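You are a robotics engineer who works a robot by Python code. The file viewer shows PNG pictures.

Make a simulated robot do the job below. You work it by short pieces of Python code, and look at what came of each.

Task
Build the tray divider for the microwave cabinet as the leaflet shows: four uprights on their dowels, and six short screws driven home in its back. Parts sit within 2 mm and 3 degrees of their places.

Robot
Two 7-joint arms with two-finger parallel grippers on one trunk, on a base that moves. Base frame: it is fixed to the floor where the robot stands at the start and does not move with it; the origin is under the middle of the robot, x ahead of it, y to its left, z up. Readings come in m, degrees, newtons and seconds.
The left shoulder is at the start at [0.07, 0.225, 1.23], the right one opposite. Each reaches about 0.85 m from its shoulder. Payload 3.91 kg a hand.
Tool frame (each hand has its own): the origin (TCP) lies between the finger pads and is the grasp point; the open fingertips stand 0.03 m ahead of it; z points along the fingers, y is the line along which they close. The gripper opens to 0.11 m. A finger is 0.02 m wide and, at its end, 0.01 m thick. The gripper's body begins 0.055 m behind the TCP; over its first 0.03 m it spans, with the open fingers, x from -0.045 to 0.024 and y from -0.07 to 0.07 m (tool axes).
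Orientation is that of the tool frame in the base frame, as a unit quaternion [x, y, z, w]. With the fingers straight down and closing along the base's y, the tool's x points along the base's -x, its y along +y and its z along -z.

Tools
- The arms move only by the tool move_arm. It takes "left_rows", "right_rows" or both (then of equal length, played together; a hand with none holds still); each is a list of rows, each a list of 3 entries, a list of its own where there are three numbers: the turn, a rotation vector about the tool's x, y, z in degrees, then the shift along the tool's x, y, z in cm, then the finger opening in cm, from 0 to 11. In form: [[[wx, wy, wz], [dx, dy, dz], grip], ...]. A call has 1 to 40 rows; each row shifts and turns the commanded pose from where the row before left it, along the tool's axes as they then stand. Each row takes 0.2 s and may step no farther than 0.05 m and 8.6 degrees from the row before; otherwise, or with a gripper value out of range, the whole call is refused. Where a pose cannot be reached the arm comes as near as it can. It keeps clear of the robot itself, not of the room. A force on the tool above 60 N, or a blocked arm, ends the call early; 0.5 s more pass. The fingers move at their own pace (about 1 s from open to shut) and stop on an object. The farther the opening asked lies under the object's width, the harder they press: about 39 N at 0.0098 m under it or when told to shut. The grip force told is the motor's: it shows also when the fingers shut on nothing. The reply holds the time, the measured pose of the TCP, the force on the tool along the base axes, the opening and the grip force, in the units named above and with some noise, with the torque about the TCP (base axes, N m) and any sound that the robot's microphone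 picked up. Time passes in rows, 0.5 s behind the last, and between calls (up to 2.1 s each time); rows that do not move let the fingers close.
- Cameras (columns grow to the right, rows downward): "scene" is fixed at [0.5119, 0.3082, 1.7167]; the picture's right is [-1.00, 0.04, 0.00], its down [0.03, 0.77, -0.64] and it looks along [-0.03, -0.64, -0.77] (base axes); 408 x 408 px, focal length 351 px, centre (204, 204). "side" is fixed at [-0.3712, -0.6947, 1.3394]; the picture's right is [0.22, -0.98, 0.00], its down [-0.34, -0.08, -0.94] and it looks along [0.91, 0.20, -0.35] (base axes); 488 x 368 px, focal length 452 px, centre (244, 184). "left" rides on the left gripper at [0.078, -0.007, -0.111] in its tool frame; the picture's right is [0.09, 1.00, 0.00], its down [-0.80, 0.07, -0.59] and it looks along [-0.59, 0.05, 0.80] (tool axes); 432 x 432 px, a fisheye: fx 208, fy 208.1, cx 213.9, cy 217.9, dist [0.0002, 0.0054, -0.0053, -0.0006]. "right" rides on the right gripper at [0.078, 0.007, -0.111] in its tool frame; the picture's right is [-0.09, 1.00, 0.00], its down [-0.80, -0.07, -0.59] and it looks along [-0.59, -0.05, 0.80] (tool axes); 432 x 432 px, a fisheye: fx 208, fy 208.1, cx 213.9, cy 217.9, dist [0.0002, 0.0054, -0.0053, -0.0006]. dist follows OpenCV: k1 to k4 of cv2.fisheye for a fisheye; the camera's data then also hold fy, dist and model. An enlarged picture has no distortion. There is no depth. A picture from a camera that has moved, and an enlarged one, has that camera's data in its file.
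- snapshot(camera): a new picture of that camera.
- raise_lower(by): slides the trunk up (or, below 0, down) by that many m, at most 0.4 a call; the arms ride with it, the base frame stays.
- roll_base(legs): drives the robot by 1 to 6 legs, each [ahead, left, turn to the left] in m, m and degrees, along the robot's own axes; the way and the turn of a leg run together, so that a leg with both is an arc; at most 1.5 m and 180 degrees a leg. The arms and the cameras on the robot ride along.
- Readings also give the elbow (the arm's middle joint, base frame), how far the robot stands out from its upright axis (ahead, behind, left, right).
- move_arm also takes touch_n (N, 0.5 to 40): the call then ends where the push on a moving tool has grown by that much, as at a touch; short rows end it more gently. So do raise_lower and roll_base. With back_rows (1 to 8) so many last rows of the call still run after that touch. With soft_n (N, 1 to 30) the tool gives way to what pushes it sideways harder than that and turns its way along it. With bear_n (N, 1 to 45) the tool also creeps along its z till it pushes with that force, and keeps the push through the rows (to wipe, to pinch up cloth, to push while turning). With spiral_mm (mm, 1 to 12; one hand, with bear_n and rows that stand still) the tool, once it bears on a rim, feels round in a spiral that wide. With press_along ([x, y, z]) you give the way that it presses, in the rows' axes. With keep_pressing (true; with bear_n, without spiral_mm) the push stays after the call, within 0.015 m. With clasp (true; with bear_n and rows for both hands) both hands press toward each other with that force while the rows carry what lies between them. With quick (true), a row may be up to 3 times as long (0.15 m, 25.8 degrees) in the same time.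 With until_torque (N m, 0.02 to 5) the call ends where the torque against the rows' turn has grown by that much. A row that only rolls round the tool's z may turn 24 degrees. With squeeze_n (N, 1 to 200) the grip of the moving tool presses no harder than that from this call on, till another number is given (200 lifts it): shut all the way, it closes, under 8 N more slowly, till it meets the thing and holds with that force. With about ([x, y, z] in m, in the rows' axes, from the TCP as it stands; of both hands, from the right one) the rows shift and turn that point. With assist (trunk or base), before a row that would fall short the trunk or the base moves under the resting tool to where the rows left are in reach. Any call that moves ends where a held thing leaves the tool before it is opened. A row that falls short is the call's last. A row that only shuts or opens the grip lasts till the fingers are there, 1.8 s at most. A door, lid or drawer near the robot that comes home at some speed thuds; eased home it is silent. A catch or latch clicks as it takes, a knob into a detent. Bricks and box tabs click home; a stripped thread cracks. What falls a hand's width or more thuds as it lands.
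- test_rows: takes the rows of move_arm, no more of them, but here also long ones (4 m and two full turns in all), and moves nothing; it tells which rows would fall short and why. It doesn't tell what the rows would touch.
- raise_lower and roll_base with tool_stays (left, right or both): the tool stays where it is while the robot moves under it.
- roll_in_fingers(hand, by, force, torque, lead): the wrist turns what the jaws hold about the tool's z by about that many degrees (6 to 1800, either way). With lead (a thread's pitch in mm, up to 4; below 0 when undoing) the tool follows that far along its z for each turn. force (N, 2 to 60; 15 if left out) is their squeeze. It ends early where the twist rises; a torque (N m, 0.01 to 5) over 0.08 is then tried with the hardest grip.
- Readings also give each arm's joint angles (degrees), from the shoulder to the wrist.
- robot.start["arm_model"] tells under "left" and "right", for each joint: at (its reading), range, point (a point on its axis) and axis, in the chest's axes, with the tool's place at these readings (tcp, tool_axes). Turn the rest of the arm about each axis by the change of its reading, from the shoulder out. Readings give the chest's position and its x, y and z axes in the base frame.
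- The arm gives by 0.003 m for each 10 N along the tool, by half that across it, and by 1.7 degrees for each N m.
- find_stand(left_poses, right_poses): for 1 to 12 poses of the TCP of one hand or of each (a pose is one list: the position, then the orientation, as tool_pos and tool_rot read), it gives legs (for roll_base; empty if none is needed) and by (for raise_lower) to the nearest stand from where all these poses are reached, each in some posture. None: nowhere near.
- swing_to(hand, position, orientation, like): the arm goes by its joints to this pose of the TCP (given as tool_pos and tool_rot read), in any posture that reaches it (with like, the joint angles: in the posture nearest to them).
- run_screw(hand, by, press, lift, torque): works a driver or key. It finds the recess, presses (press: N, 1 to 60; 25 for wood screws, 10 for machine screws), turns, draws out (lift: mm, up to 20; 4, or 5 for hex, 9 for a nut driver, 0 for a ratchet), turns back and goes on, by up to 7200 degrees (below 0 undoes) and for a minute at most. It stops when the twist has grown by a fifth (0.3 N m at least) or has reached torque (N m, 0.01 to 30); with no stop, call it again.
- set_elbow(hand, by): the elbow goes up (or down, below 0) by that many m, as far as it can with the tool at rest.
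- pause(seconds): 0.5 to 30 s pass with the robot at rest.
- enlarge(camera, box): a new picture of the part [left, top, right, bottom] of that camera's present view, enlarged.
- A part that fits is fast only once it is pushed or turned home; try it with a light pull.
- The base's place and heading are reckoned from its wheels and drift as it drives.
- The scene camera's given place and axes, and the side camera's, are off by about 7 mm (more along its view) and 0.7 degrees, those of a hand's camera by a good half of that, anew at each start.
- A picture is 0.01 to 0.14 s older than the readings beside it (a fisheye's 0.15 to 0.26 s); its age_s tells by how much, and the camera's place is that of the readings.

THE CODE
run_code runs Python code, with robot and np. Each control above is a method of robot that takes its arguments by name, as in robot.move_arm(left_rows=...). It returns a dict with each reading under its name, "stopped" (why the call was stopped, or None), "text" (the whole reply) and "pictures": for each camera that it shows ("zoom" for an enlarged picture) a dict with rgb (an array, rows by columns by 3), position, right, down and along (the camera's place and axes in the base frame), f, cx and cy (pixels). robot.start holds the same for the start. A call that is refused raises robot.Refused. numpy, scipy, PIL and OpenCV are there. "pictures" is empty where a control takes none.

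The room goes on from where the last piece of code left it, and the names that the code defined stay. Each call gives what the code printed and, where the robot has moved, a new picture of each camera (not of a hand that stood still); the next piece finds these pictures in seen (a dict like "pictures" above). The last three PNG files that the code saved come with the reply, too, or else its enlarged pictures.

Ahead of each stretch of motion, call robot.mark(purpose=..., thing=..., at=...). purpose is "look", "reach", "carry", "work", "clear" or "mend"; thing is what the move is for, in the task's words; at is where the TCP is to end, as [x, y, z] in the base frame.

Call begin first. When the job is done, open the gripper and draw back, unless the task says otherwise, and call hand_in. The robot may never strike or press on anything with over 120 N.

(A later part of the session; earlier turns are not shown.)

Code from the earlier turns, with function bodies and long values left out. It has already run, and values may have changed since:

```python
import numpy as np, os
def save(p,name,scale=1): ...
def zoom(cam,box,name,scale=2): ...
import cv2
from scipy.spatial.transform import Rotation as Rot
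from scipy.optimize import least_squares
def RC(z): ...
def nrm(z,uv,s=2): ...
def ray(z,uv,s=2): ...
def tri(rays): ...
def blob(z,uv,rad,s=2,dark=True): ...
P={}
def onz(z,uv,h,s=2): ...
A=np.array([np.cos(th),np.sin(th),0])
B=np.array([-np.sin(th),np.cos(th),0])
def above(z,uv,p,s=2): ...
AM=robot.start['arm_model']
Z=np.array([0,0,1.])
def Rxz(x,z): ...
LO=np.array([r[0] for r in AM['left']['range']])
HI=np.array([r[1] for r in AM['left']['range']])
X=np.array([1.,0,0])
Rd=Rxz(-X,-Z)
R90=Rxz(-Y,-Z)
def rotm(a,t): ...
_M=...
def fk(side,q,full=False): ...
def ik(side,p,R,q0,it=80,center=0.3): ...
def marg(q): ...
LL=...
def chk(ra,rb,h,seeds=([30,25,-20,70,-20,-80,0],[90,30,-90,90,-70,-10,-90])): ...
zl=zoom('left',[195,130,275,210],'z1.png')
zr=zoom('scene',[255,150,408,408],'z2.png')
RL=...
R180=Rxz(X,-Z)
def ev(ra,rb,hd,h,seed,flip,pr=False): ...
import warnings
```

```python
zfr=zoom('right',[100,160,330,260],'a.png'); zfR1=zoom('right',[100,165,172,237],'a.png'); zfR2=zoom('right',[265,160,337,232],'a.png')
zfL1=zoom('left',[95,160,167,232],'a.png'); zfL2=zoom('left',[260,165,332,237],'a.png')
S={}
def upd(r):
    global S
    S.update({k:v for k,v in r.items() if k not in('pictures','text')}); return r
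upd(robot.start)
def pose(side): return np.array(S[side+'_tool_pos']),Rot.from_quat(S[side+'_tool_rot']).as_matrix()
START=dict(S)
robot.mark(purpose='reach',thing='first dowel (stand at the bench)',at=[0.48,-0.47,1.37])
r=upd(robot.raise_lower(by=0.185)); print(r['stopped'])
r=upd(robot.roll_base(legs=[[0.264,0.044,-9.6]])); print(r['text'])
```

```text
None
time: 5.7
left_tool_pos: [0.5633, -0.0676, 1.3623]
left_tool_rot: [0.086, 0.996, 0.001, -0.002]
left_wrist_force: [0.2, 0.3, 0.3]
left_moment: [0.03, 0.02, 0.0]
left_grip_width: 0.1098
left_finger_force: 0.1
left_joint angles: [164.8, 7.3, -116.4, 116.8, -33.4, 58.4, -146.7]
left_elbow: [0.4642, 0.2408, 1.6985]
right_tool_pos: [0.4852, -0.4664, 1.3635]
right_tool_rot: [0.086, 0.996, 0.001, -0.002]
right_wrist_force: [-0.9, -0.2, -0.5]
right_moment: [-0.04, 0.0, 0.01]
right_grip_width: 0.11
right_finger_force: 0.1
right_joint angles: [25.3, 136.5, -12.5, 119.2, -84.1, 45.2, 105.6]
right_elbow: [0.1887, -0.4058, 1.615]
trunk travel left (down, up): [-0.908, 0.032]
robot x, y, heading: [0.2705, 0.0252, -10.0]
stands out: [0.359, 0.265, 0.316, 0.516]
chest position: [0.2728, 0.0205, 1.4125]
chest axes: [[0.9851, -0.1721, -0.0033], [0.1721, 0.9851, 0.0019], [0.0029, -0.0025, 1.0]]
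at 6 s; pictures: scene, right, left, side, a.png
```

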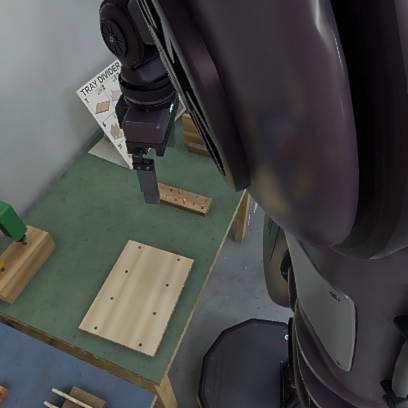

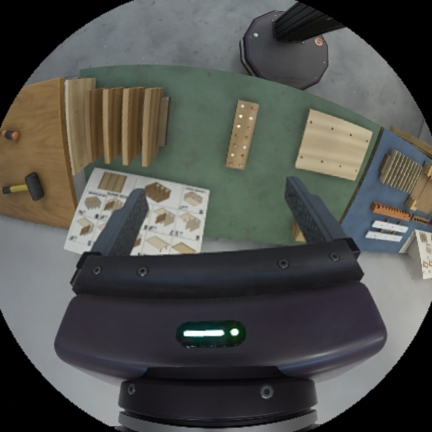

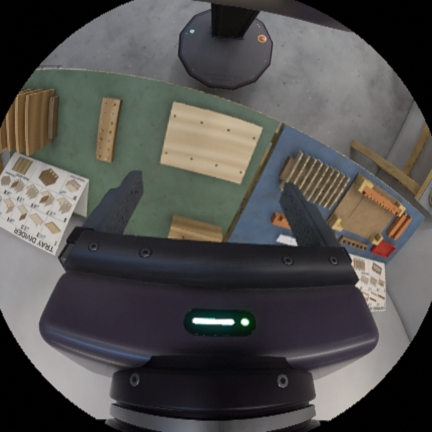

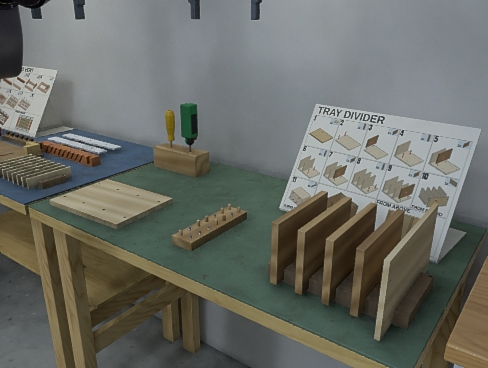

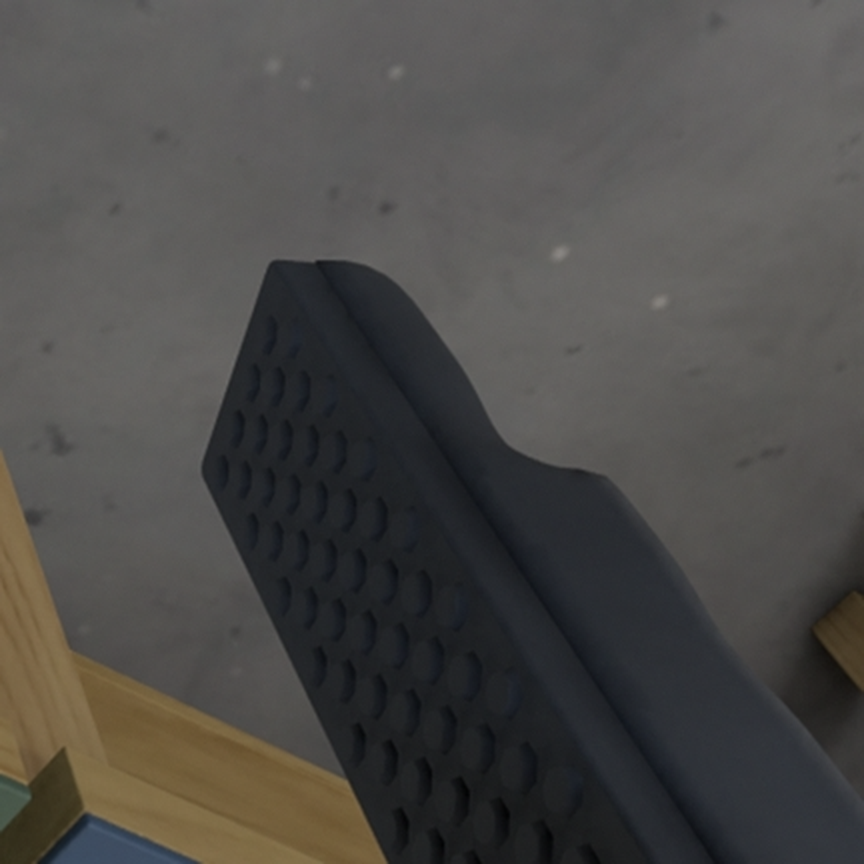

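```python
from scipy.ndimage import map_coordinates, gaussian_filter
CAL={c:np.zeros(6) for c in('scene','side','left','right')}   # offset in camera axes: rotvec (rad), shift (m)
def campose(cam,z,extra=None):
    R=Rot.from_matrix(RC(z)).as_matrix();o=np.array(z['position'],float);c=CAL[cam] if extra is None else extra
    return o+R@c[3:],R@cv2.Rodrigues(c[:3].copy())[0]
def proj(cam,z,p):
    o,R=campose(cam,z);q=(np.array(p)-o)@R
    if z.get('model')=='fisheye':
        r=np.hypot(q[...,0],q[...,1]);t=np.arctan2(r,q[...,2]);k=z['dist'];td=t*(1+k[0]*t**2+k[1]*t**4+k[2]*t**6+k[3]*t**8)
        return np.stack([z['cx']+z['f']*td*q[...,0]/r,z['cy']+z['fy']*td*q[...,1]/r],-1)
    return np.stack([z['cx']+z['f']*q[...,0]/q[...,2],z['cy']+z['f']*q[...,1]/q[...,2]],-1)
def cray(cam,z,uv,s=1):
    o,R=campose(cam,z);d=R@np.r_[nrm(z,uv,s),1];return o,d/np.linalg.norm(d)
def conz(cam,z,uv,h,s=1,n=None):
    o,d=cray(cam,z,uv,s)
    if n is None: return o+d*(h-o[2])/d[2]
    return o+d*((np.array(h)-o)@n)/(d@n)
def snap(cam): return robot.snapshot(camera=cam)['pictures'][cam]
def zat(cam,p,size=None,full=None):
    f=full or snap(cam);H,W=f['rgb'].shape[:2];u,v=proj(cam,f,p);w=size or W/6;h=w*H/W
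    l=float(np.clip(u-w/2,0,W-w));t=float(np.clip(v-h/2,0,H-h))
    return robot.enlarge(camera=cam,box=[int(round(l)),int(round(t)),int(round(l+w)),int(round(t+h))])['pictures']['zoom']
def samp(cam,z,pts,order=1):
    uv=proj(cam,z,pts);return np.stack([map_coordinates(z['rgb'][...,c].astype(float),[uv[...,1]-.5,uv[...,0]-.5],order=order,mode='constant') for c in range(3)],-1)
def ortho(cam,z,c,half,n=200,e1=None,e2=None):
    e1=-B if e1 is None else e1;e2=-A if e2 is None else e2     # picture: right = robot's right, down = toward robot
    t=(np.arange(n)+.5)/n*2*half-half
    return np.clip(samp(cam,z,np.array(c)+t[None,:,None]*e1+t[:,None,None]*e2,3),0,255).astype(np.uint8)
def fitcirc(cam,z,c,rad,search=0.006,feat=lambda im:-im.mean(-1),e1=None,e2=None):
    e1=-B if e1 is None else e1;e2=-A if e2 is None else e2
    res=0.0001;half=search+rad*1.8;n=int(2*half/res);res=2*half/n
    g=gaussian_filter(feat(ortho(cam,z,c,half,n,e1,e2).astype(float)),1.5)
    m=int(rad*1.5/res);yy,xx=np.mgrid[-m:m+1,-m:m+1];rr=np.hypot(xx,yy)*res
    k1=((rr<rad*.95)&(rr>rad*.5)).astype(np.float32);k2=((rr>rad*1.05)&(rr<rad*1.5)).astype(np.float32)
    sc=cv2.matchTemplate(g.astype(np.float32),k1/k1.sum()-k2/k2.sum(),cv2.TM_CCORR);iy,ix=np.unravel_index(sc.argmax(),sc.shape);cc=np.array([ix+m,iy+m],float)
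    an=np.linspace(0,2*np.pi,72,endpoint=False);rs=np.arange(rad*.7/res,rad*1.3/res,0.5)
    for it in range(2):
        pr=map_coordinates(g,[cc[1]+np.sin(an)[:,None]*rs,cc[0]+np.cos(an)[:,None]*rs],order=1);d=np.maximum(-np.gradient(pr,axis=1),0)
        w=np.maximum(d-0.6*d.max(1,keepdims=True),0)+1e-9;r=(w*rs).sum(1)/w.sum(1)
        E=cc+np.c_[np.cos(an),np.sin(an)]*r[:,None]
        s=least_squares(lambda x:np.linalg.norm(E-x[:2],axis=1)-x[2],np.r_[cc,rad/res],loss='cauchy',f_scale=1.0);cc=s.x[:2]
    p=np.array(c)+((cc[0]+.5)*res-half)*e1+((cc[1]+.5)*res-half)*e2
    return p,s.x[2]*res,float(np.median(np.abs(s.fun))*res),float(sc.max())
gray=lambda im:im[...,2]-0.75*im[...,0]
HOLES=[f'h{i}{k}' for i in range(4) for k in 'nf'];SCREWS=['L1','L4','R0','R1','R2','R5'];DOWELS=['L0','L2','L3','L5','L6','R3','R4','R6']
P['h0f']=P['h1f']+P['h0n']-P['h1n']
VO=[];VIEWS={}
def observe(cam,names,search=0.004,show=None,add=True):
    f=snap(cam);vid=(cam,0) if cam in('scene','side') else (cam,S['time']);tiles=[];out={}
    for k in names:
        z=zat(cam,P[k],full=f)
        p,r,e,sc=fitcirc(cam,z,P[k],0.004,search) if k[0]=='h' else fitcirc(cam,z,P[k],0.0035,search,gray)
        ok=e<0.0002 and sc>8
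        print(cam,k,np.round((p-P[k])*1000,2),'r %.2f e %.2f sc %.0f'%(r*1000,e*1000,sc),'' if ok else 'BAD')
        t=ortho(cam,z,p,0.008,120).copy();cv2.circle(t,(60*16-8,60*16-8),int(r/0.008*60*16),(255,0,0),1,cv2.LINE_AA,4);tiles.append(t)
        out[k]=p
        if ok and add: VIEWS.setdefault(vid,{q:z[q] for q in z if q!='rgb'});VO.append((vid,k,nrm(z,proj(cam,z,p),1)))
    if show:
        while len(tiles)%7: tiles.append(np.zeros_like(tiles[0]))
        save(np.vstack([np.hstack(tiles[i:i+7]) for i in range(0,len(tiles),7)]),show)
    return out
observe('left',HOLES+SCREWS,0.014,'z1.png');observe('right',HOLES+SCREWS,0.014,'z2.png');observe('scene',HOLES+SCREWS,0.014,'z3.png');
```

```text
left h0n [0.18 9.58 0.  ] r 3.97 e 0.02 sc 81 
left h0f [-0.08  9.61  0.  ] r 3.94 e 0.03 sc 86 
left h1n [ 0.96 10.16  0.  ] r 3.98 e 0.03 sc 85 
left h1f [ 0.54 10.04  0.  ] r 3.96 e 0.04 sc 94 
left h2n [ 1.35 10.39  0.  ] r 3.99 e 0.02 sc 80 
left h2f [ 0.97 10.49  0.  ] r 3.96 e 0.03 sc 79 
left h3n [ 2.09 10.75  0.  ] r 4.00 e 0.04 sc 81 
left h3f [ 1.9  11.26  0.  ] r 3.97 e 0.03 sc 77 
left L1 [ 1.74 10.45  0.  ] r 3.77 e 0.04 sc 29 
left L4 [ 1.6 10.7  0. ] r 3.74 e 0.04 sc 29 
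left R0 [ 1.65 10.48  0.  ] r 3.75 e 0.04 sc 27 
left R1 [ 1.53 10.38  0.  ] r 3.74 e 0.05 sc 27 
left R2 [ 1.64 10.53  0.  ] r 3.76 e 0.04 sc 28 
left R5 [ 1.55 11.12  0.  ] r 3.75 e 0.03 sc 31 
right h0n [10.49  8.89  0.  ] r 3.83 e 0.06 sc 72 
right h0f [10.91  8.41  0.  ] r 3.84 e 0.05 sc 85 
right h1n [11.05  8.88  0.  ] r 3.88 e 0.04 sc 80 
right h1f [11.74  8.68  0.  ] r 3.87 e 0.05 sc 88 
right h2n [11.42  8.72  0.  ] r 3.94 e 0.03 sc 86 
right h2f [11.79  8.45  0.  ] r 3.91 e 0.04 sc 86 
right h3n [11.87  8.69  0.  ] r 3.96 e 0.02 sc 84 
right h3f [12.45  8.67  0.  ] r 3.95 e 0.03 sc 78 
right L1 [11.14  5.76  0.  ] r 3.88 e 0.02 sc 42 
right L4 [11.16  5.36  0.  ] r 3.88 e 0.03 sc 41 
right R0 [11.1   5.89  0.  ] r 3.89 e 0.02 sc 43 
right R1 [10.94  5.45  0.  ] r 3.89 e 0.02 sc 45 
right R2 [11.15  5.49  0.  ] r 3.91 e 0.03 sc 48 
right R5 [11.36  5.38  0.  ] r 3.91 e 0.05 sc 42 
scene h0n [ 2.6  -3.05  0.  ] r 4.04 e 0.03 sc 88 
scene h0f [ 2.98 -3.66  0.  ] r 4.01 e 0.02 sc 92 
scene h1n [ 2.56 -3.28  0.  ] r 4.02 e 0.02 sc 90 
scene h1f [ 3.13 -3.93  0.  ] r 4.01 e 0.03 sc 99 
scene h2n [ 2.51 -3.51  0.  ] r 4.03 e 0.03 sc 86 
scene h2f [ 3.01 -4.4   0.  ] r 4.03 e 0.04 sc 90 
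scene h3n [ 2.5  -3.93  0.  ] r 4.02 e 0.02 sc 89 
scene h3f [ 3.02 -4.89  0.  ] r 4.02 e 0.04 sc 88 
scene L1 [ 0.33 -6.26  0.  ] r 3.80 e 0.06 sc 32 
scene L4 [ 1.1  -7.54  0.  ] r 3.78 e 0.05 sc 33 
scene R0 [-0.31 -6.17  0.  ] r 3.76 e 0.05 sc 30 
scene R1 [-0.07 -6.74  0.  ] r 3.74 e 0.05 sc 32 
scene R2 [ 0.28 -7.28  0.  ] r 3.75 e 0.07 sc 33 
scene R5 [ 1.17 -8.34  0.  ] r 3.84 e 0.04 sc 36
at 6 s; pictures: z1.png, z2.png, z3.png
```

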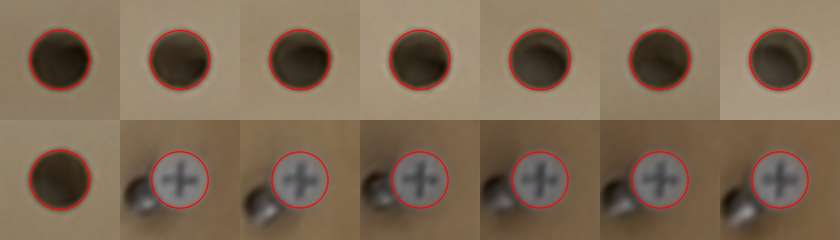

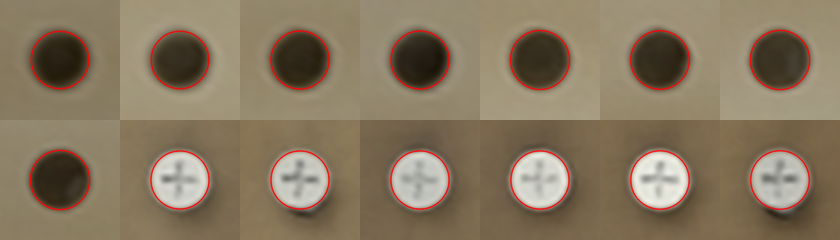

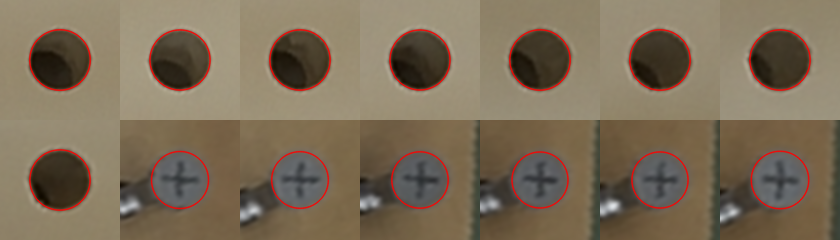

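```python
observe('side',HOLES+SCREWS,0.02,'z1.png')
def bright(z,g=0.5): return (255*(z['rgb']/255.)**g).astype(np.uint8)
save(np.hstack([bright(zfR1),bright(zfR2)]),'z2.png',2); save(np.hstack([bright(zfL1),bright(zfL2)]),'z3.png',2)
```

```text
side h0n [-5.51  0.45  0.  ] r 3.93 e 0.06 sc 70 
side h0f [-7.14 -0.02  0.  ] r 3.91 e 0.09 sc 77 
side h1n [-5.25  0.73  0.  ] r 3.86 e 0.08 sc 76 
side h1f [-7.21  0.14  0.  ] r 3.93 e 0.07 sc 78 
side h2n [-5.77  0.72  0.  ] r 3.92 e 0.06 sc 79 
side h2f [-7.74  0.38  0.  ] r 3.92 e 0.06 sc 72 
side h3n [-6.19  0.87  0.  ] r 3.92 e 0.06 sc 72 
side h3f [-8.23  0.65  0.  ] r 3.94 e 0.05 sc 72 
side L1 [-15.07  -2.92   0.  ] r 3.79 e 0.12 sc 25 
side L4 [-16.96  -3.09   0.  ] r 3.90 e 0.15 sc 28 
side R0 [ 11.51 -14.37   0.  ] r 3.99 e 0.13 sc 36 
side R1 [-15.74  -2.94   0.  ] r 3.89 e 0.11 sc 36 
side R2 [-16.28  -2.82   0.  ] r 3.99 e 0.07 sc 36 
side R5 [-17.84  -2.74   0.  ] r 3.92 e 0.13 sc 32
at 6 s; pictures: z1.png, z2.png, z3.png
```

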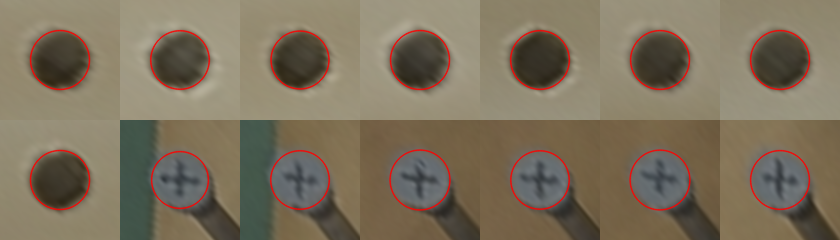

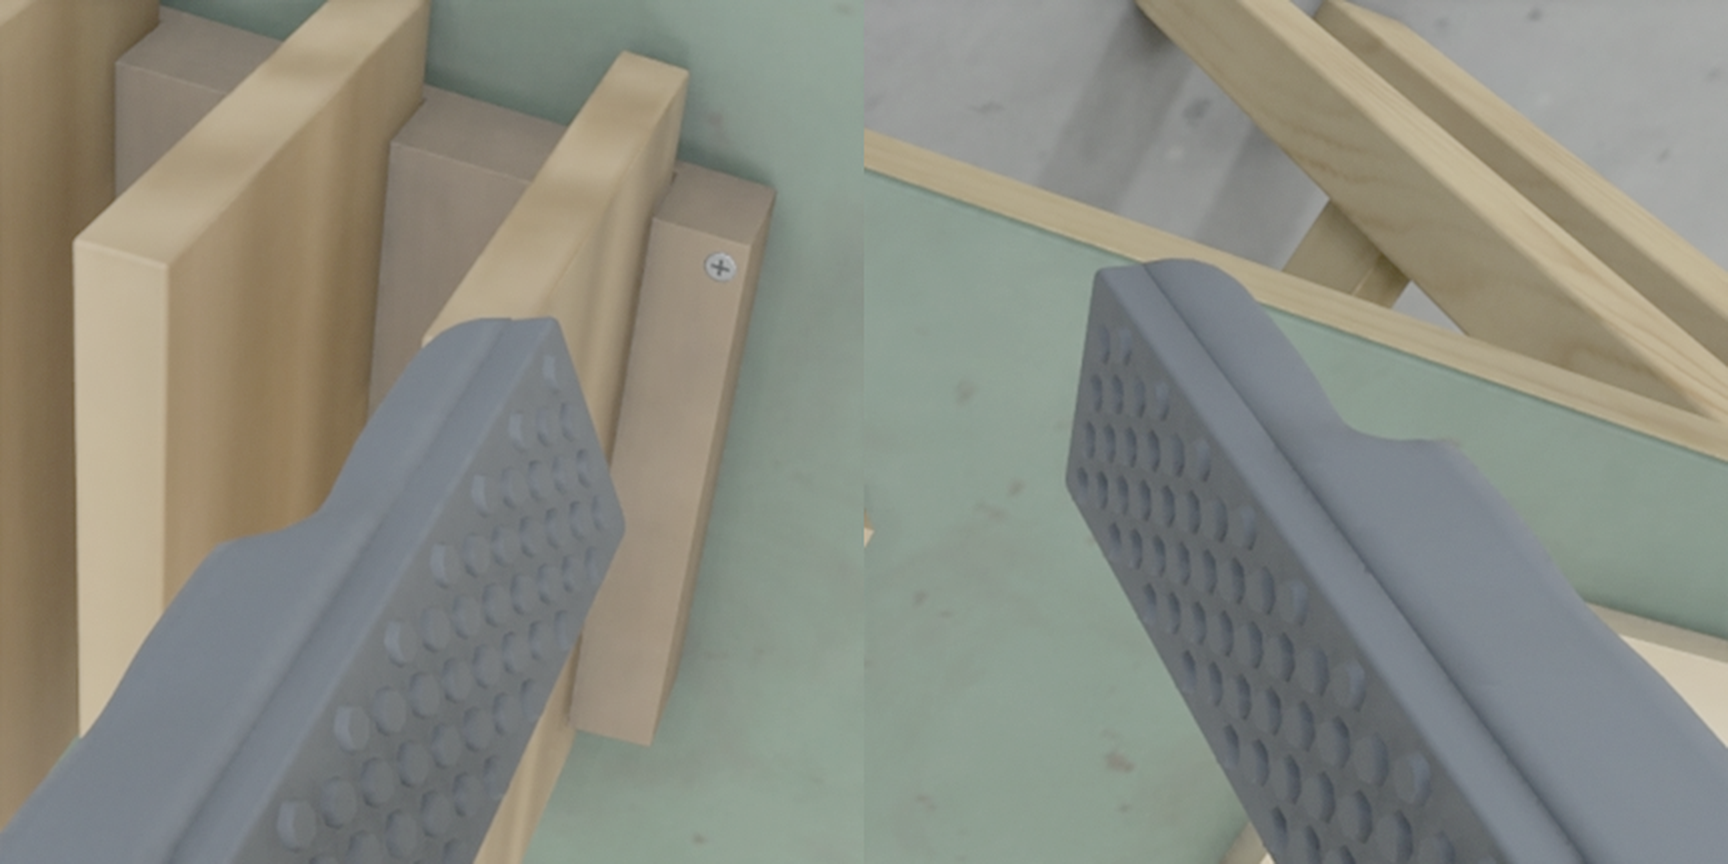

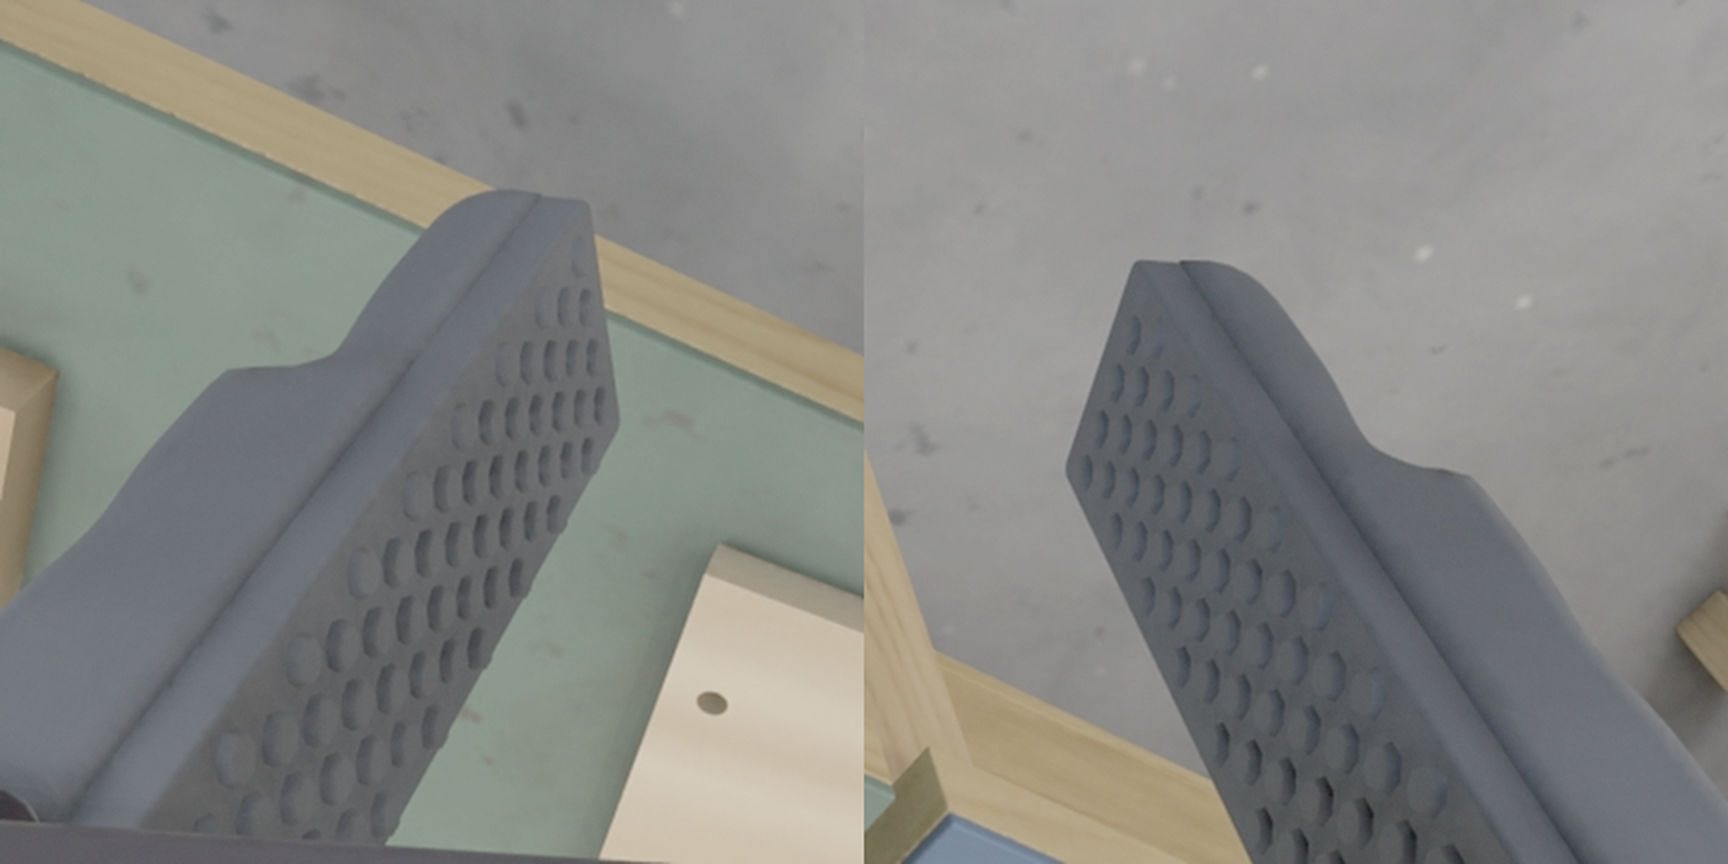

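```python
VO=[o for o in VO if not(o[0][0]=='side' and o[1]=='R0')]
MNT={'left':[],'right':[]}
def addmnt(side,pic,st):
    p=np.array(st[side+'_tool_pos']);R=Rot.from_quat(st[side+'_tool_rot']).as_matrix()
    MNT[side].append((R.T@(np.array(pic['position'])-p),R.T@RC(pic)))
def mount(side): return np.mean([m[0] for m in MNT[side]],0),Rot.from_matrix(np.array([m[1] for m in MNT[side]])).mean().as_matrix()
for s in MNT: addmnt(s,robot.start['pictures'][s],START);addmnt(s,snap(s),S);print(MNT[s])
FO=[('right',nrm(zfR1,(553,317)),1,-1,0.11),('right',nrm(zfR1,(626,524)),-1,-1,0.11),('right',nrm(zfR2,(234,270)),1,1,0.11),('right',nrm(zfR2,(201,484)),-1,1,0.11),
    ('left',nrm(zfL1,(587,200)),1,-1,0.1098),('left',nrm(zfL1,(620,421)),-1,-1,0.1098),('left',nrm(zfL2,(272,260)),1,1,0.1098),('left',nrm(zfL2,(202,469)),-1,1,0.1098)]
CAMS=['scene','side','left','right'];VOFF={};EXTRA=[]
def bundle(pr=True,sp=0.0002,sr=0.0008):
    nm=list(dict.fromkeys(o[1] for o in VO));hv=[v for v in VIEWS if v[0] in('left','right')];MT={s:mount(s) for s in MNT}
    x0=np.r_[np.concatenate([CAL[c] for c in CAMS]),0.0097,0.0,0.0297,np.concatenate([P[k] for k in nm]),np.zeros(6*len(hv))]
    R0={v:Rot.from_matrix(RC(VIEWS[v])).as_matrix() for v in VIEWS}
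    byv={v:([nm.index(o[1]) for o in VO if o[0]==v],np.array([o[2] for o in VO if o[0]==v])) for v in VIEWS}
    groups={}
    for i,k in enumerate(nm): groups.setdefault(GRP(k),[]).append(i)
    def f(x,det=False):
        cal=dict(zip(CAMS,x[:24].reshape(4,6)));fg=x[24:27];pts=x[27:27+3*len(nm)].reshape(-1,3);vo=dict(zip(hv,x[27+3*len(nm):].reshape(-1,6)));r=[];D={}
        for v,(ix,uv) in byv.items():
            if not ix: continue
            c=cal[v[0]]+vo.get(v,0);o=VIEWS[v]['position']+R0[v]@c[3:];R=R0[v]@cv2.Rodrigues(c[:3].copy())[0];q=(pts[ix]-o)@R
            e=(q[:,:2]/q[:,2:]-uv)*q[:,2:]**2/np.linalg.norm(q,axis=1)[:,None]; r.append(e.ravel()/0.0001);D[v]=e
        fr=[]
        for s,uv,sx,sy,w in FO:
            c=cal[s];o=MT[s][0]+MT[s][1]@c[3:];q=(np.array([sx*fg[0],sy*(w/2+fg[1]),fg[2]])-o)@(MT[s][1]@cv2.Rodrigues(c[:3].copy())[0]);fr.append((q[:2]/q[2]-uv)*q[2])
        r.append(np.ravel(fr)/0.0002);r.append((fg-[0.0097,0,0.0297])/[0.0005,0.0003,0.0005])
        for c in CAMS: r.append(cal[c]/(np.r_[[0.012]*3,[0.012]*3] if c in('scene','side') else np.r_[[0.007]*3,[0.004]*3]))
        for v in hv: r.append(vo[v]/np.r_[[sr]*3,[sp]*3])
        for g,ix in groups.items():
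            if g: r.append((pts[ix,2]-pts[ix,2].mean())/0.0001)
        for fn in EXTRA: r.append(fn(dict(zip(nm,pts))))
        return (cal,fg,pts,vo,D,fr) if det else np.concatenate(r)
    s=least_squares(f,x0,x_scale=0.001,loss='soft_l1',f_scale=2);cal,fg,pts,vo,D,fr=f(s.x,True)
    C=np.linalg.inv(s.jac.T@s.jac);sd=np.sqrt(np.diag(C))
    CAL.update({c:cal[c].copy() for c in CAMS});P.update({k:p.copy() for k,p in zip(nm,pts)});VOFF.update(vo)
    if pr:
        for i,c in enumerate(CAMS): print(c,np.degrees(cal[c][:3]).round(2),(cal[c][3:]*1000).round(2),'sd',np.degrees(sd[6*i:6*i+3]).round(2),(sd[6*i+3:6*i+6]*1000).round(2))
        print('finger',fg*1000,np.abs(fr).max()*1000)
        for v in D: print(v,len(D[v]),'rms %.3f'%(1000*np.sqrt((D[v]**2).mean())),(np.r_[np.degrees(vo[v][:3]),vo[v][3:]*1000].round(2) if v in vo else ''))
        for i,k in enumerate(nm):
            if k in('h0n','h3f','R0','R5'): print(k,pts[i],(sd[27+3*i:30+3*i]*1000).round(2))
def GRP(k): return k[0] if k[0]=='h' else ('s' if k in SCREWS else None)
bundle()
for i in range(4): d=P[f'h{i}f']-P[f'h{i}n'];print(np.linalg.norm(d),np.degrees(np.arctan2(d[1],d[0])))
print(np.linalg.norm(P['h0n']-P['h3n']),np.linalg.norm(P['R0']-P['R5']))
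```

```text
[(array([ 0.0775, -0.0059, -0.1115]), array([[ 0.0881, -0.7997, -0.5938],
       [ 0.9961,  0.0712,  0.0521],
       [ 0.0007, -0.5961,  0.8029]])), (array([ 0.0772, -0.0085, -0.1116]), array([[ 0.0862, -0.8011, -0.5922],
       [ 0.9963,  0.0697,  0.0506],
       [ 0.0008, -0.5943,  0.8042]]))]
[(array([ 0.0787,  0.0049, -0.111 ]), array([[-0.0873, -0.8001, -0.5934],
       [ 0.9961, -0.0703, -0.0519],
       [-0.0002, -0.5957,  0.8032]])), (array([ 0.0769,  0.0081, -0.1117]), array([[-0.0863, -0.8002, -0.5935],
       [ 0.9962, -0.0697, -0.051 ],
       [-0.0005, -0.5957,  0.8033]]))]
scene [-0.95 -0.6  -0.29] [ 0.13 -0.44 -2.95] sd [0.08 0.08 0.08] [1.42 1.47 1.37]
side [-0.1  -0.03 -0.2 ] [ 0.53 -4.45  0.95] sd [0.04 0.08 0.04] [1.51 1.53 1.6 ]
left [-0.63  0.19 -0.06] [0.28 0.68 3.4 ] sd [0.1  0.09 0.06] [0.29 0.43 0.94]
right [ 0.03  0.06 -0.04] [-0.91 -1.81  2.66] sd [0.09 0.07 0.07] [0.24 0.41 0.95]
finger [ 9.4436  0.0994 29.6295] 0.1744358293712018
('left', 5.7) 14 rms 0.044 [-0.01  0.   -0.   -0.   -0.    0.04]
('right', 5.7) 14 rms 0.050 [ 0.    0.    0.   -0.   -0.   -0.04]
('scene', 0) 14 rms 0.041 
('side', 0) 13 rms 0.034 
h0n [0.6581 0.0458 0.8643] [1.05 0.83 1.63]
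h3f [ 0.6814 -0.2235  0.8644] [1.   0.47 1.62]
R0 [ 0.486  -0.3823  0.8794] [0.77 0.39 1.63]
R5 [ 0.6229 -0.4422  0.8794] [0.94 0.47 1.64]
0.11971310408250863 -21.37192727792501
0.11965773593690913 -21.446208619513534
0.11967562208738312 -21.400609753442442
0.11977412223668557 -21.328374275461464
0.24235992831296832 0.14949175007069074
at 6 s; pictures: none, as the robot has not moved
```

```python
for i in range(4):
    r=upd(robot.pause(seconds=0.5))
    for s in('left','right'):
        f=snap(s);addmnt(s,f,S);print(s,S[s+'_tool_pos'],S[s+'_tool_rot'],f['position'],f['along'],f['right'])
```

```text
left [0.5634, -0.069, 1.3617] [0.086, 0.996, 0.001, -0.001] [ 0.4868 -0.0625  1.4739] [ 0.5893 -0.0488 -0.8065] [0.0852 0.9963 0.0019]
right [0.4837, -0.4662, 1.3649] [0.087, 0.996, 0.001, -0.001] [ 0.4095 -0.4461  1.4755] [ 0.5727 -0.1506 -0.8058] [0.2576 0.9663 0.0026]
left [0.5626, -0.0688, 1.3623] [0.086, 0.996, 0.001, -0.001] [ 0.4842 -0.0608  1.4741] [ 0.5908 -0.05   -0.8053] [0.0862 0.9963 0.0015]
right [0.4834, -0.4656, 1.3644] [0.087, 0.996, 0.001, -0.001] [ 0.4071 -0.4454  1.4758] [ 0.5727 -0.1504 -0.8058] [0.2563 0.9666 0.0018]
left [0.5631, -0.069, 1.3621] [0.086, 0.996, 0.001, -0.001] [ 0.4858 -0.0624  1.4743] [ 0.5905 -0.0485 -0.8056] [0.0849 0.9964 0.0023]
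right [0.4829, -0.4661, 1.3633] [0.087, 0.996, 0.001, -0.001] [ 0.4076 -0.4456  1.4757] [ 0.5726 -0.1502 -0.8059] [0.2563 0.9666 0.0019]
left [0.5627, -0.0683, 1.3624] [0.086, 0.996, 0.001, -0.001] [ 0.4859 -0.0623  1.4744] [ 0.5906 -0.0486 -0.8056] [0.0849 0.9964 0.0022]
right [0.483, -0.4661, 1.3633] [0.087, 0.996, 0.001, -0.001] [ 0.4081 -0.446   1.4766] [ 0.5725 -0.1517 -0.8058] [0.2579 0.9662 0.0013]
at 8 s; pictures: scene, side
```

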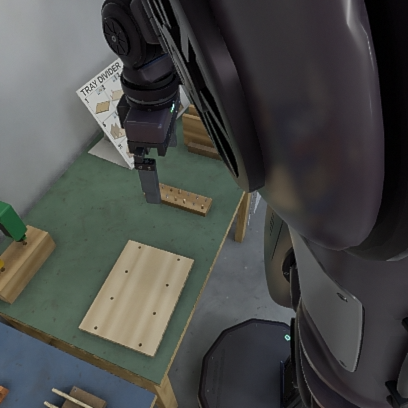

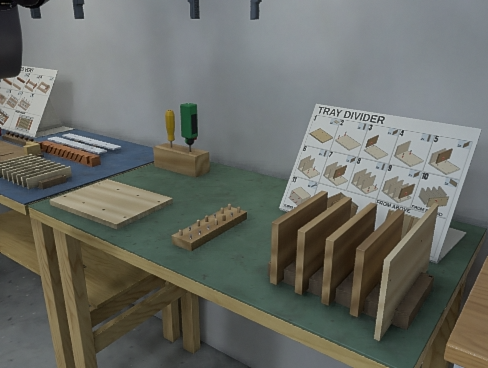

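```python
from scipy.spatial.transform import Slerp
from scipy.interpolate import make_interp_spline, BSpline
Mir=np.diag([1,-1,1.])
pm=np.mean([m[0] for m in MNT['right']]+[Mir@m[0] for m in MNT['left']],0)
Rm=Rot.from_matrix(np.array([m[1] for m in MNT['right']]+[Mir@m[1]@np.diag([-1,1,1.]) for m in MNT['left']])).mean().as_matrix()
print(pm,Rm)
MOUNT={'right':(np.array([0.0778,0.0068,-0.1113]),Rm),'left':(np.array([0.0778,-0.0068,-0.1113]),Mir@Rm@np.diag([-1,1,1.]))}
def mount(side): return MOUNT[side]
# use the mean of the five readings for the two views at this stand
for s in('left','right'):
    ps={'left':[[0.5633,-0.0676,1.3623],[0.5634,-0.069,1.3617],[0.5626,-0.0688,1.3623],[0.5631,-0.069,1.3621],[0.5627,-0.0683,1.3624]],'right':[[0.4852,-0.4664,1.3635],[0.4837,-0.4662,1.3649],[0.4834,-0.4656,1.3644],[0.4829,-0.4661,1.3633],[0.483,-0.4661,1.3633]]}[s]
    Rt=RC(VIEWS[(s,5.7)])@MOUNT[s][1].T; new=np.mean(ps,0)+Rt@MOUNT[s][0]; print(new-VIEWS[(s,5.7)]['position']); VIEWS[(s,5.7)]['position']=new
bundle(sp=0.0004)
d=P['h0n']+P['h0f']-P['h3n']-P['h3f'];B=np.r_[d[:2],0]/np.linalg.norm(d[:2]);A=np.cross(B,Z);print('A',A,np.degrees(np.arctan2(A[1],A[0])))
def blend(pts,rad):
    # polyline with rounded corners, densely sampled
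    pts=[np.array(p,float) for p in pts];out=[pts[0]]
    for i in range(1,len(pts)-1):
        a,b,c=pts[i-1],pts[i],pts[i+1];l1=np.linalg.norm(b-a);l2=np.linalg.norm(c-b)
        r=rad[i-1] if hasattr(rad,'__len__') else rad
        r1=min(r,l1*(1 if i==1 else .5));r2=min(r,l2*(1 if i==len(pts)-2 else .5));p0=b+(a-b)/l1*r1;p2=b+(c-b)/l2*r2
        out+=[(1-t)**2*p0+2*t*(1-t)*b+t*t*p2 for t in np.linspace(0,1,20)]
    out.append(pts[-1]);out=np.array(out);s=np.r_[0,np.cumsum(np.linalg.norm(np.diff(out,axis=0),axis=1)+1e-9)];return out,s
def prof(n,ramp=0.25):
    t=(np.arange(n)+.5)/n;v=np.sin(np.pi/2*np.clip(np.minimum(t,1-t)/ramp,0,1));return np.cumsum(v)/v.sum()
def plan(p0,R0,pts,R1=None,g0=None,g1=None,n=None,rad=0.05,rot=(0,1),rv=None,vmax=0.04,wmax=7.5,gw=(0,0)):
    out,s=blend([p0]+list(pts),rad)
    if rv is None: rv=Rot.from_matrix((R0 if R1 is None else R1)@R0.T).as_rotvec()
    def mk(n):
        u=prof(n);ps=np.stack([np.interp(u*s[-1],s,out[:,k]) for k in range(3)],1)
        w=np.clip((u-rot[0])/(rot[1]-rot[0]),0,1)
        if tuple(rot)!=(0,1): w=0.5*w+0.5*(w*w*(3-2*w))
        return ps,w,u
    if n is None:
        n=1
        while True:
            ps,w,u=mk(n)
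            if np.linalg.norm(np.diff(np.vstack([p0,ps]),axis=0),axis=1).max()<=vmax and np.diff(np.r_[0,w]).max()*np.degrees(np.linalg.norm(rv))<=wmax: break
            n+=1
    ps,w,u=mk(n)
    g0=g1 if g0 is None else g0
    return [(ps[i],Rot.from_rotvec(rv*w[i]).as_matrix()@R0,g1 if u[i]>=gw[1] else g0) for i in range(n)]
def torows(p0,R0,seq):
    rows=[];p,R=p0,R0
    for q,Q,g in seq:
        rows.append([np.degrees(Rot.from_matrix(R.T@Q).as_rotvec()).round(4).tolist(),(R.T@(q-p)*100).round(4).tolist(),float(g)]);p,R=q,Q
    return rows
def yawrv(R0,R1,sign):
    rv=Rot.from_matrix(R1@R0.T).as_rotvec();a=np.linalg.norm(rv)
    return rv if rv[2]*sign>0 else rv/a*(a-2*np.pi)
def simarm(side,seq):
    q=np.array(S[side+'_joint angles']);C=np.array(S['chest axes']).T;c=np.array(S['chest position']);o=[]
    for p,R,g in seq:
        q,e,a=ik(side,C.T@(p-c),C.T@R,q,it=12,center=0.3);o.append((q,e,c+C@fk(side,q,True)[2][3]))
    return o
D90=Rxz(-B,-Z);D180=Rxz(A,-Z);D0=Rxz(-A,-Z)
pl,Rl=pose('left');pr_,Rr=pose('right')
seqL=plan(pl,Rl,[[0.575,-0.04,1.13],[0.66,0.36,1.13]],g1=11,rv=yawrv(Rl,D180,1),rad=0.15)
L0=2*P['L1']-P['R1']-(P['L1']-P['R0'])
print(len(seqL));
for q,e,el in simarm('left',seqL)[::3]: print(q.round(),round(e),el.round(2))
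rowsL=torows(pl,Rl,seqL)
print(robot.test_rows(left_rows=rowsL)['text'])
```

```text
[ 0.0776  0.0068 -0.1117] [[-0.0864 -0.8011 -0.5922]
 [ 0.9963 -0.0697 -0.0512]
 [-0.0003 -0.5945  0.8041]]
[-0.0005  0.0009 -0.0004]
[-0.0029 -0.0008 -0.0001]
scene [-0.93 -0.53 -0.25] [ 0.22  1.05 -5.37] sd [0.08 0.08 0.08] [1.47 1.54 1.56]
side [-0.11  0.03 -0.19] [ 0.88 -1.5  -4.69] sd [0.04 0.08 0.04] [1.6  1.63 1.89]
left [-0.53  0.13 -0.02] [0.01 1.54 3.43] sd [0.1  0.09 0.07] [0.3  0.43 0.94]
right [-0.02  0.01  0.  ] [-1.08 -1.65  2.82] sd [0.09 0.08 0.07] [0.25 0.41 0.95]
finger [ 9.4362  0.0892 29.6373] 0.16061929401895775
('left', 5.7) 14 rms 0.048 [-0.    0.    0.02 -0.01 -0.13 -0.09]
('right', 5.7) 14 rms 0.052 [-0.    0.    0.01  0.03  0.13  0.09]
('scene', 0) 14 rms 0.042 
('side', 0) 13 rms 0.036 
h0n [0.658  0.0466 0.861 ] [1.11 0.96 1.8 ]
h3f [ 0.681  -0.224   0.8611] [1.07 0.57 1.8 ]
R0 [ 0.4844 -0.3835  0.8763] [0.81 0.5  1.8 ]
R5 [ 0.622  -0.4438  0.8763] [1.  0.6 1.8]
A [ 0.9308 -0.3655  0.    ] -21.441205836154964
28
[ 162.    7. -114.  116.  -37.   58. -148.] 0 [0.48 0.24 1.7 ]
[ 153.    8. -111.  119.  -46.   49. -139.] 0 [0.52 0.23 1.67]
[ 141.    8. -112.  123.  -50.   35. -119.] 0 [0.57 0.22 1.64]
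[ 130.   10. -117.  127.  -51.   21. -101.] 0 [0.61 0.23 1.6 ]
[ 124.   21. -124.  132.  -54.   11.  -88.] 0 [0.63 0.28 1.56]
[ 124.   39. -130.  137.  -60.    5.  -80.] 0 [0.62 0.37 1.54]
[ 125.   60. -133.  138.  -70.    2.  -77.] 0 [0.56 0.46 1.49]
[ 125.   80. -132.  134.  -81.   -0.  -75.] 0 [0.49 0.51 1.44]
[ 121.   91. -124.  127.  -84.   -2.  -73.] 18 [0.44 0.53 1.41]
[ 109.   94. -111.  123.  -84.   -3.  -72.] 20 [0.43 0.53 1.4 ]
left hand would fall short: row 24, 25, 26, 27 (row 24: joint 3, 5 at its end (1 is at the shoulder); short by 0.008 m and 2.0 degrees; another posture of the arm reaches the last pose; with assist the robot looks for a place from which the rows are in reach)
at 8 s; pictures: scene, side
```

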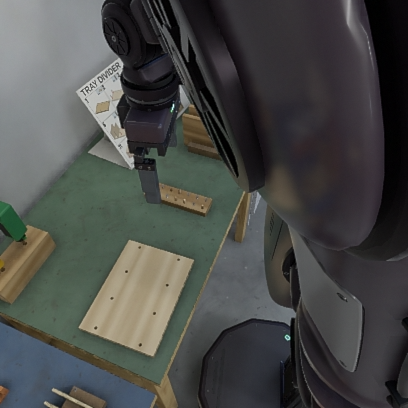

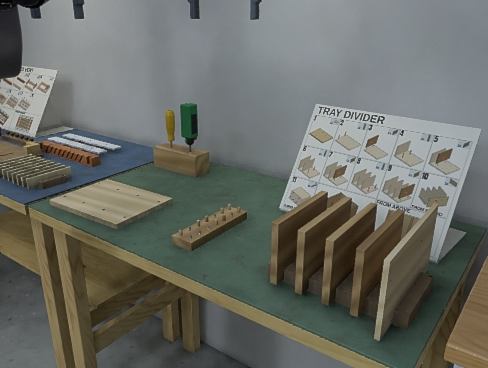

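```python
def grid():
    ii=np.array([[1,int(k[1]),k[0]=='L'] for k in SCREWS],float);co=np.linalg.lstsq(ii,np.array([P[k] for k in SCREWS]),rcond=None)[0]
    for k in DOWELS: P[k]=np.array([1,int(k[1]),k[0]=='L'])@co+[0,0,0.005]
    return co
print(grid())
seqL=plan(pl,Rl,[[0.585,-0.04,1.10],[0.69,0.34,1.06]],g1=11,rv=yawrv(Rl,D180,1),rad=0.15)
seqR=plan(pr_,Rr,[P['L0']+[0,0,0.075]],D90,g1=2.0,n=len(seqL))
rowsL=torows(pl,Rl,seqL);rowsR=torows(pr_,Rr,seqR);print(len(rowsL))
print(robot.test_rows(left_rows=rowsL,right_rows=rowsR)['text'])
for q,e,el in simarm('right',seqR)[::4]: print(q.round(),round(e),el.round(2))
# whole first cycle, for reach only
def longtest(side,wps):
    p,R=pose(side);return robot.test_rows(**{side+'_rows':torows(p,R,[(np.array(q),Q,2) for q,Q in wps])})['text']
u0=np.array([0.455,-0.635,0.97])
print(longtest('right',[(P['L0']+[0,0,0.075],D90),(P['L0']+[0,0,0.02],D90),(P['h0n']+[0,0,0.08],D90),(P['h0n']+[0,0,0.04],D90),(P['L2']+[0,0,0.05],D90),(P['h0f']+[0,0,0.08],D90),(P['h0f']+[0,0,0.04],D90),(u0+[0,0,0.08],D180),(u0,D180),(u0+[0,0,0.06],D180),((P['h0f']+P['h0n'])/2+[0,0,0.16],D180)]))
```

```text
[[ 0.4843 -0.3835  0.8763]
 [ 0.0275 -0.0121 -0.    ]
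 [ 0.0122  0.0275  0.    ]]
28
every row is in reach
[ 24. 140. -15. 120. -79.  47. 107.] 0 [ 0.19 -0.39  1.63]
[ 25. 138. -19. 126. -72.  41. 105.] 0 [ 0.19 -0.4   1.62]
[ 23. 131. -24. 132. -66.  30. 100.] 0 [ 0.2  -0.43  1.59]
[ 15. 123. -27. 135. -61.  16.  91.] 0 [ 0.23 -0.46  1.57]
[  1. 113. -25. 134. -58.   2.  79.] 0 [ 0.27 -0.49  1.52]
[-20.  96.  -9. 128. -63. -13.  62.] 0 [ 0.28 -0.51  1.43]
[ -9.  75. -21. 119. -70. -28.  41.] 0 [ 0.26 -0.49  1.32]
every row is in reach
at 8 s; pictures: scene, side
```

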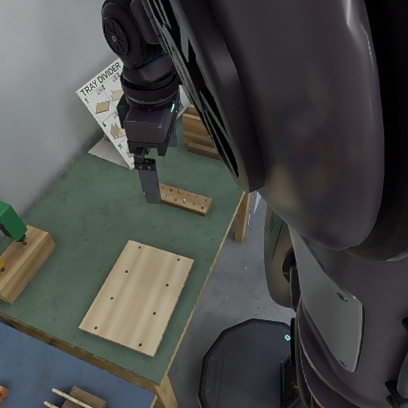

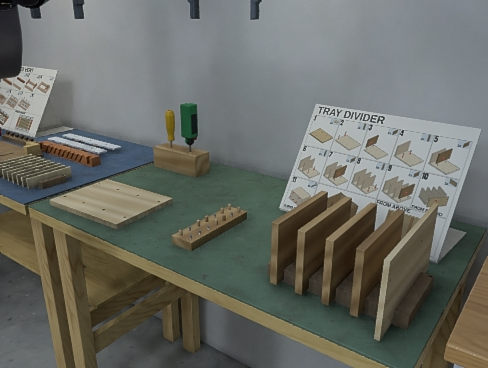

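```python
KEEP={}
KEEP['rackR']=[robot.enlarge(camera='right',box=b)['pictures']['zoom'] for b in ([60,70,180,190],[105,80,177,152],[105,110,177,182],[60,70,132,142],[60,110,132,182])]
KEEP['baseL']=[robot.enlarge(camera='left',box=b)['pictures']['zoom'] for b in ([155,90,270,205],)]
for l in KEEP.values():
    for z in l: z['position']=VIEWS[('right' if l is KEEP['rackR'] else 'left',5.7)]['position']
def brief(r,side='right'):
    print('t',r['time'],'stop',r['stopped'],side,r[side+'_tool_pos'],'F',r[side+'_wrist_force'],'M',r[side+'_moment'],'w',r[side+'_grip_width'],r[side+'_finger_force'],'q',r[side+'_joint angles'])
    known=('time','left_','right_','trunk','robot x','stands','chest')
    for l in r['text'].split('\n'):
        if l and not l.startswith(known): print('   >',l)
robot.mark(purpose='reach',thing='first dowel',at=(P['L0']+[0,0,0.02]).tolist())
r=upd(robot.move_arm(left_rows=rowsL,right_rows=rowsR));brief(r);brief(r,'left');print(seqR[-1][0],seqL[-1][0],S['chest position'])
```

```text
t 14.4 stop None right [0.4975, -0.3549, 0.9577] F [0.3, -0.2, 0.6] M [0.01, -0.03, -0.01] w 0.0203 0.1 q [-5.7, 73.5, -26.9, 117.6, -67.7, -29.4, 36.2]
   > left joints allow a turn about the tool's z of: [100.0, -240.0]
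   > right joints allow a turn about the tool's z of: [140.0, -210.0]
t 14.4 stop None left [0.691, 0.3392, 1.0589] F [0.2, 1.0, 0.4] M [-0.01, 0.02, 0.0] w 0.1098 0.1 q [105.0, 83.1, -124.2, 115.1, -71.6, -6.5, -71.3]
   > left joints allow a turn about the tool's z of: [100.0, -240.0]
   > right joints allow a turn about the tool's z of: [140.0, -210.0]
[ 0.4966 -0.356   0.9563] [0.69 0.34 1.06] [0.2725, 0.0229, 1.4133]
at 14 s; pictures: scene, right, left, side, 128_zoom.png, 129_zoom.png, 130_zoom.png
```

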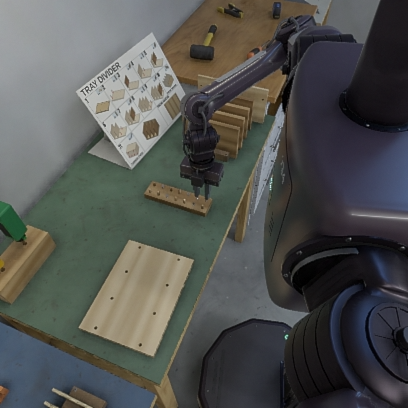

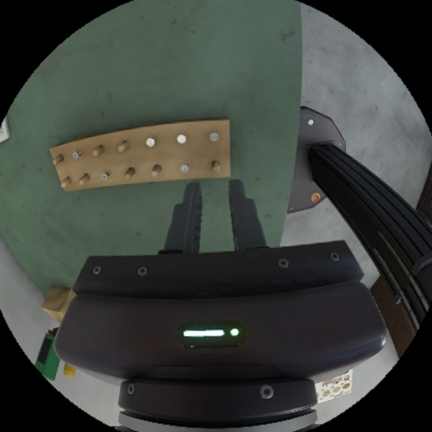

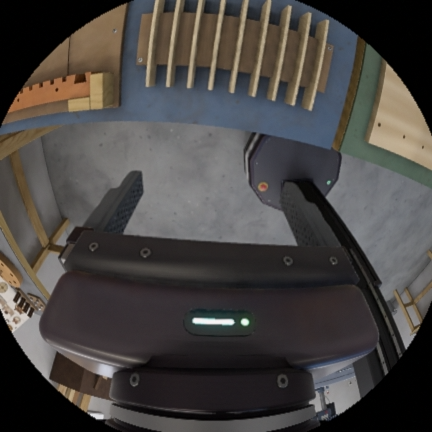

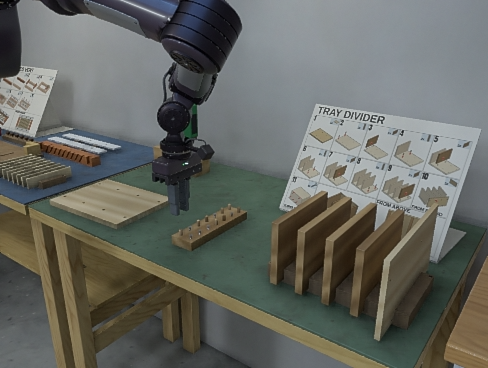

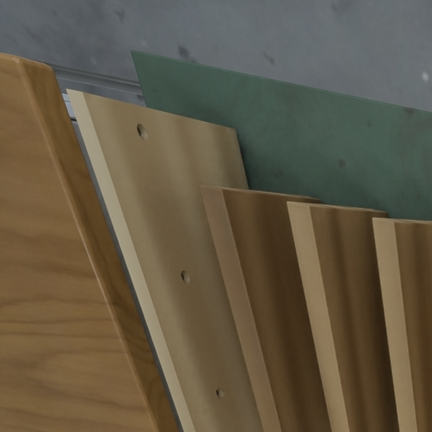

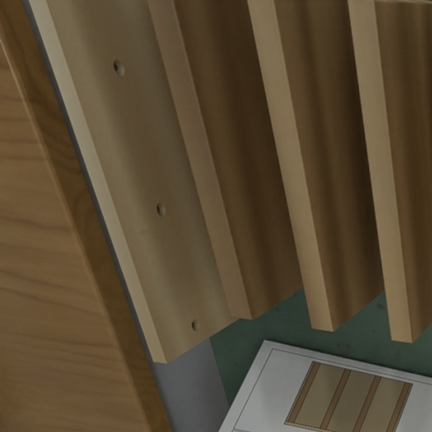

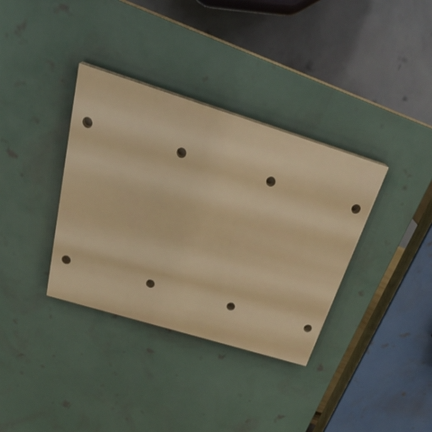

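```python
def toolcam(side):
    # mean of the two noisy readings of the camera's place
    f=snap(side);Rt=RC(f)@MOUNT[side][1].T
    return 0.6*(np.array(S[side+'_tool_pos'])+Rt@MOUNT[side][0])+0.4*f['position']
observe('right',SCREWS,0.004,'z1.png');VIEWS[('right',S['time'])]['position']=toolcam('right')
zf=zoom('right',[176,150,248,222],'a.png');save(bright(zf,0.7),'z2.png',2)
zoom('left',[350,30,430,160],'z3.png');
```

```text
right L1 [-0.37  1.24  0.  ] r 3.97 e 0.03 sc 29 
right L4 [0.51 0.67 0.  ] r 3.97 e 0.04 sc 39 
right R0 [-0.79  1.17  0.  ] r 3.95 e 0.01 sc 32 
right R1 [-0.46  1.15  0.  ] r 3.98 e 0.02 sc 42 
right R2 [-0.22  0.87  0.  ] r 3.97 e 0.02 sc 39 
right R5 [0.58 0.33 0.  ] r 4.01 e 0.05 sc 37
at 14 s; pictures: a.png, z2.png, z3.png
```

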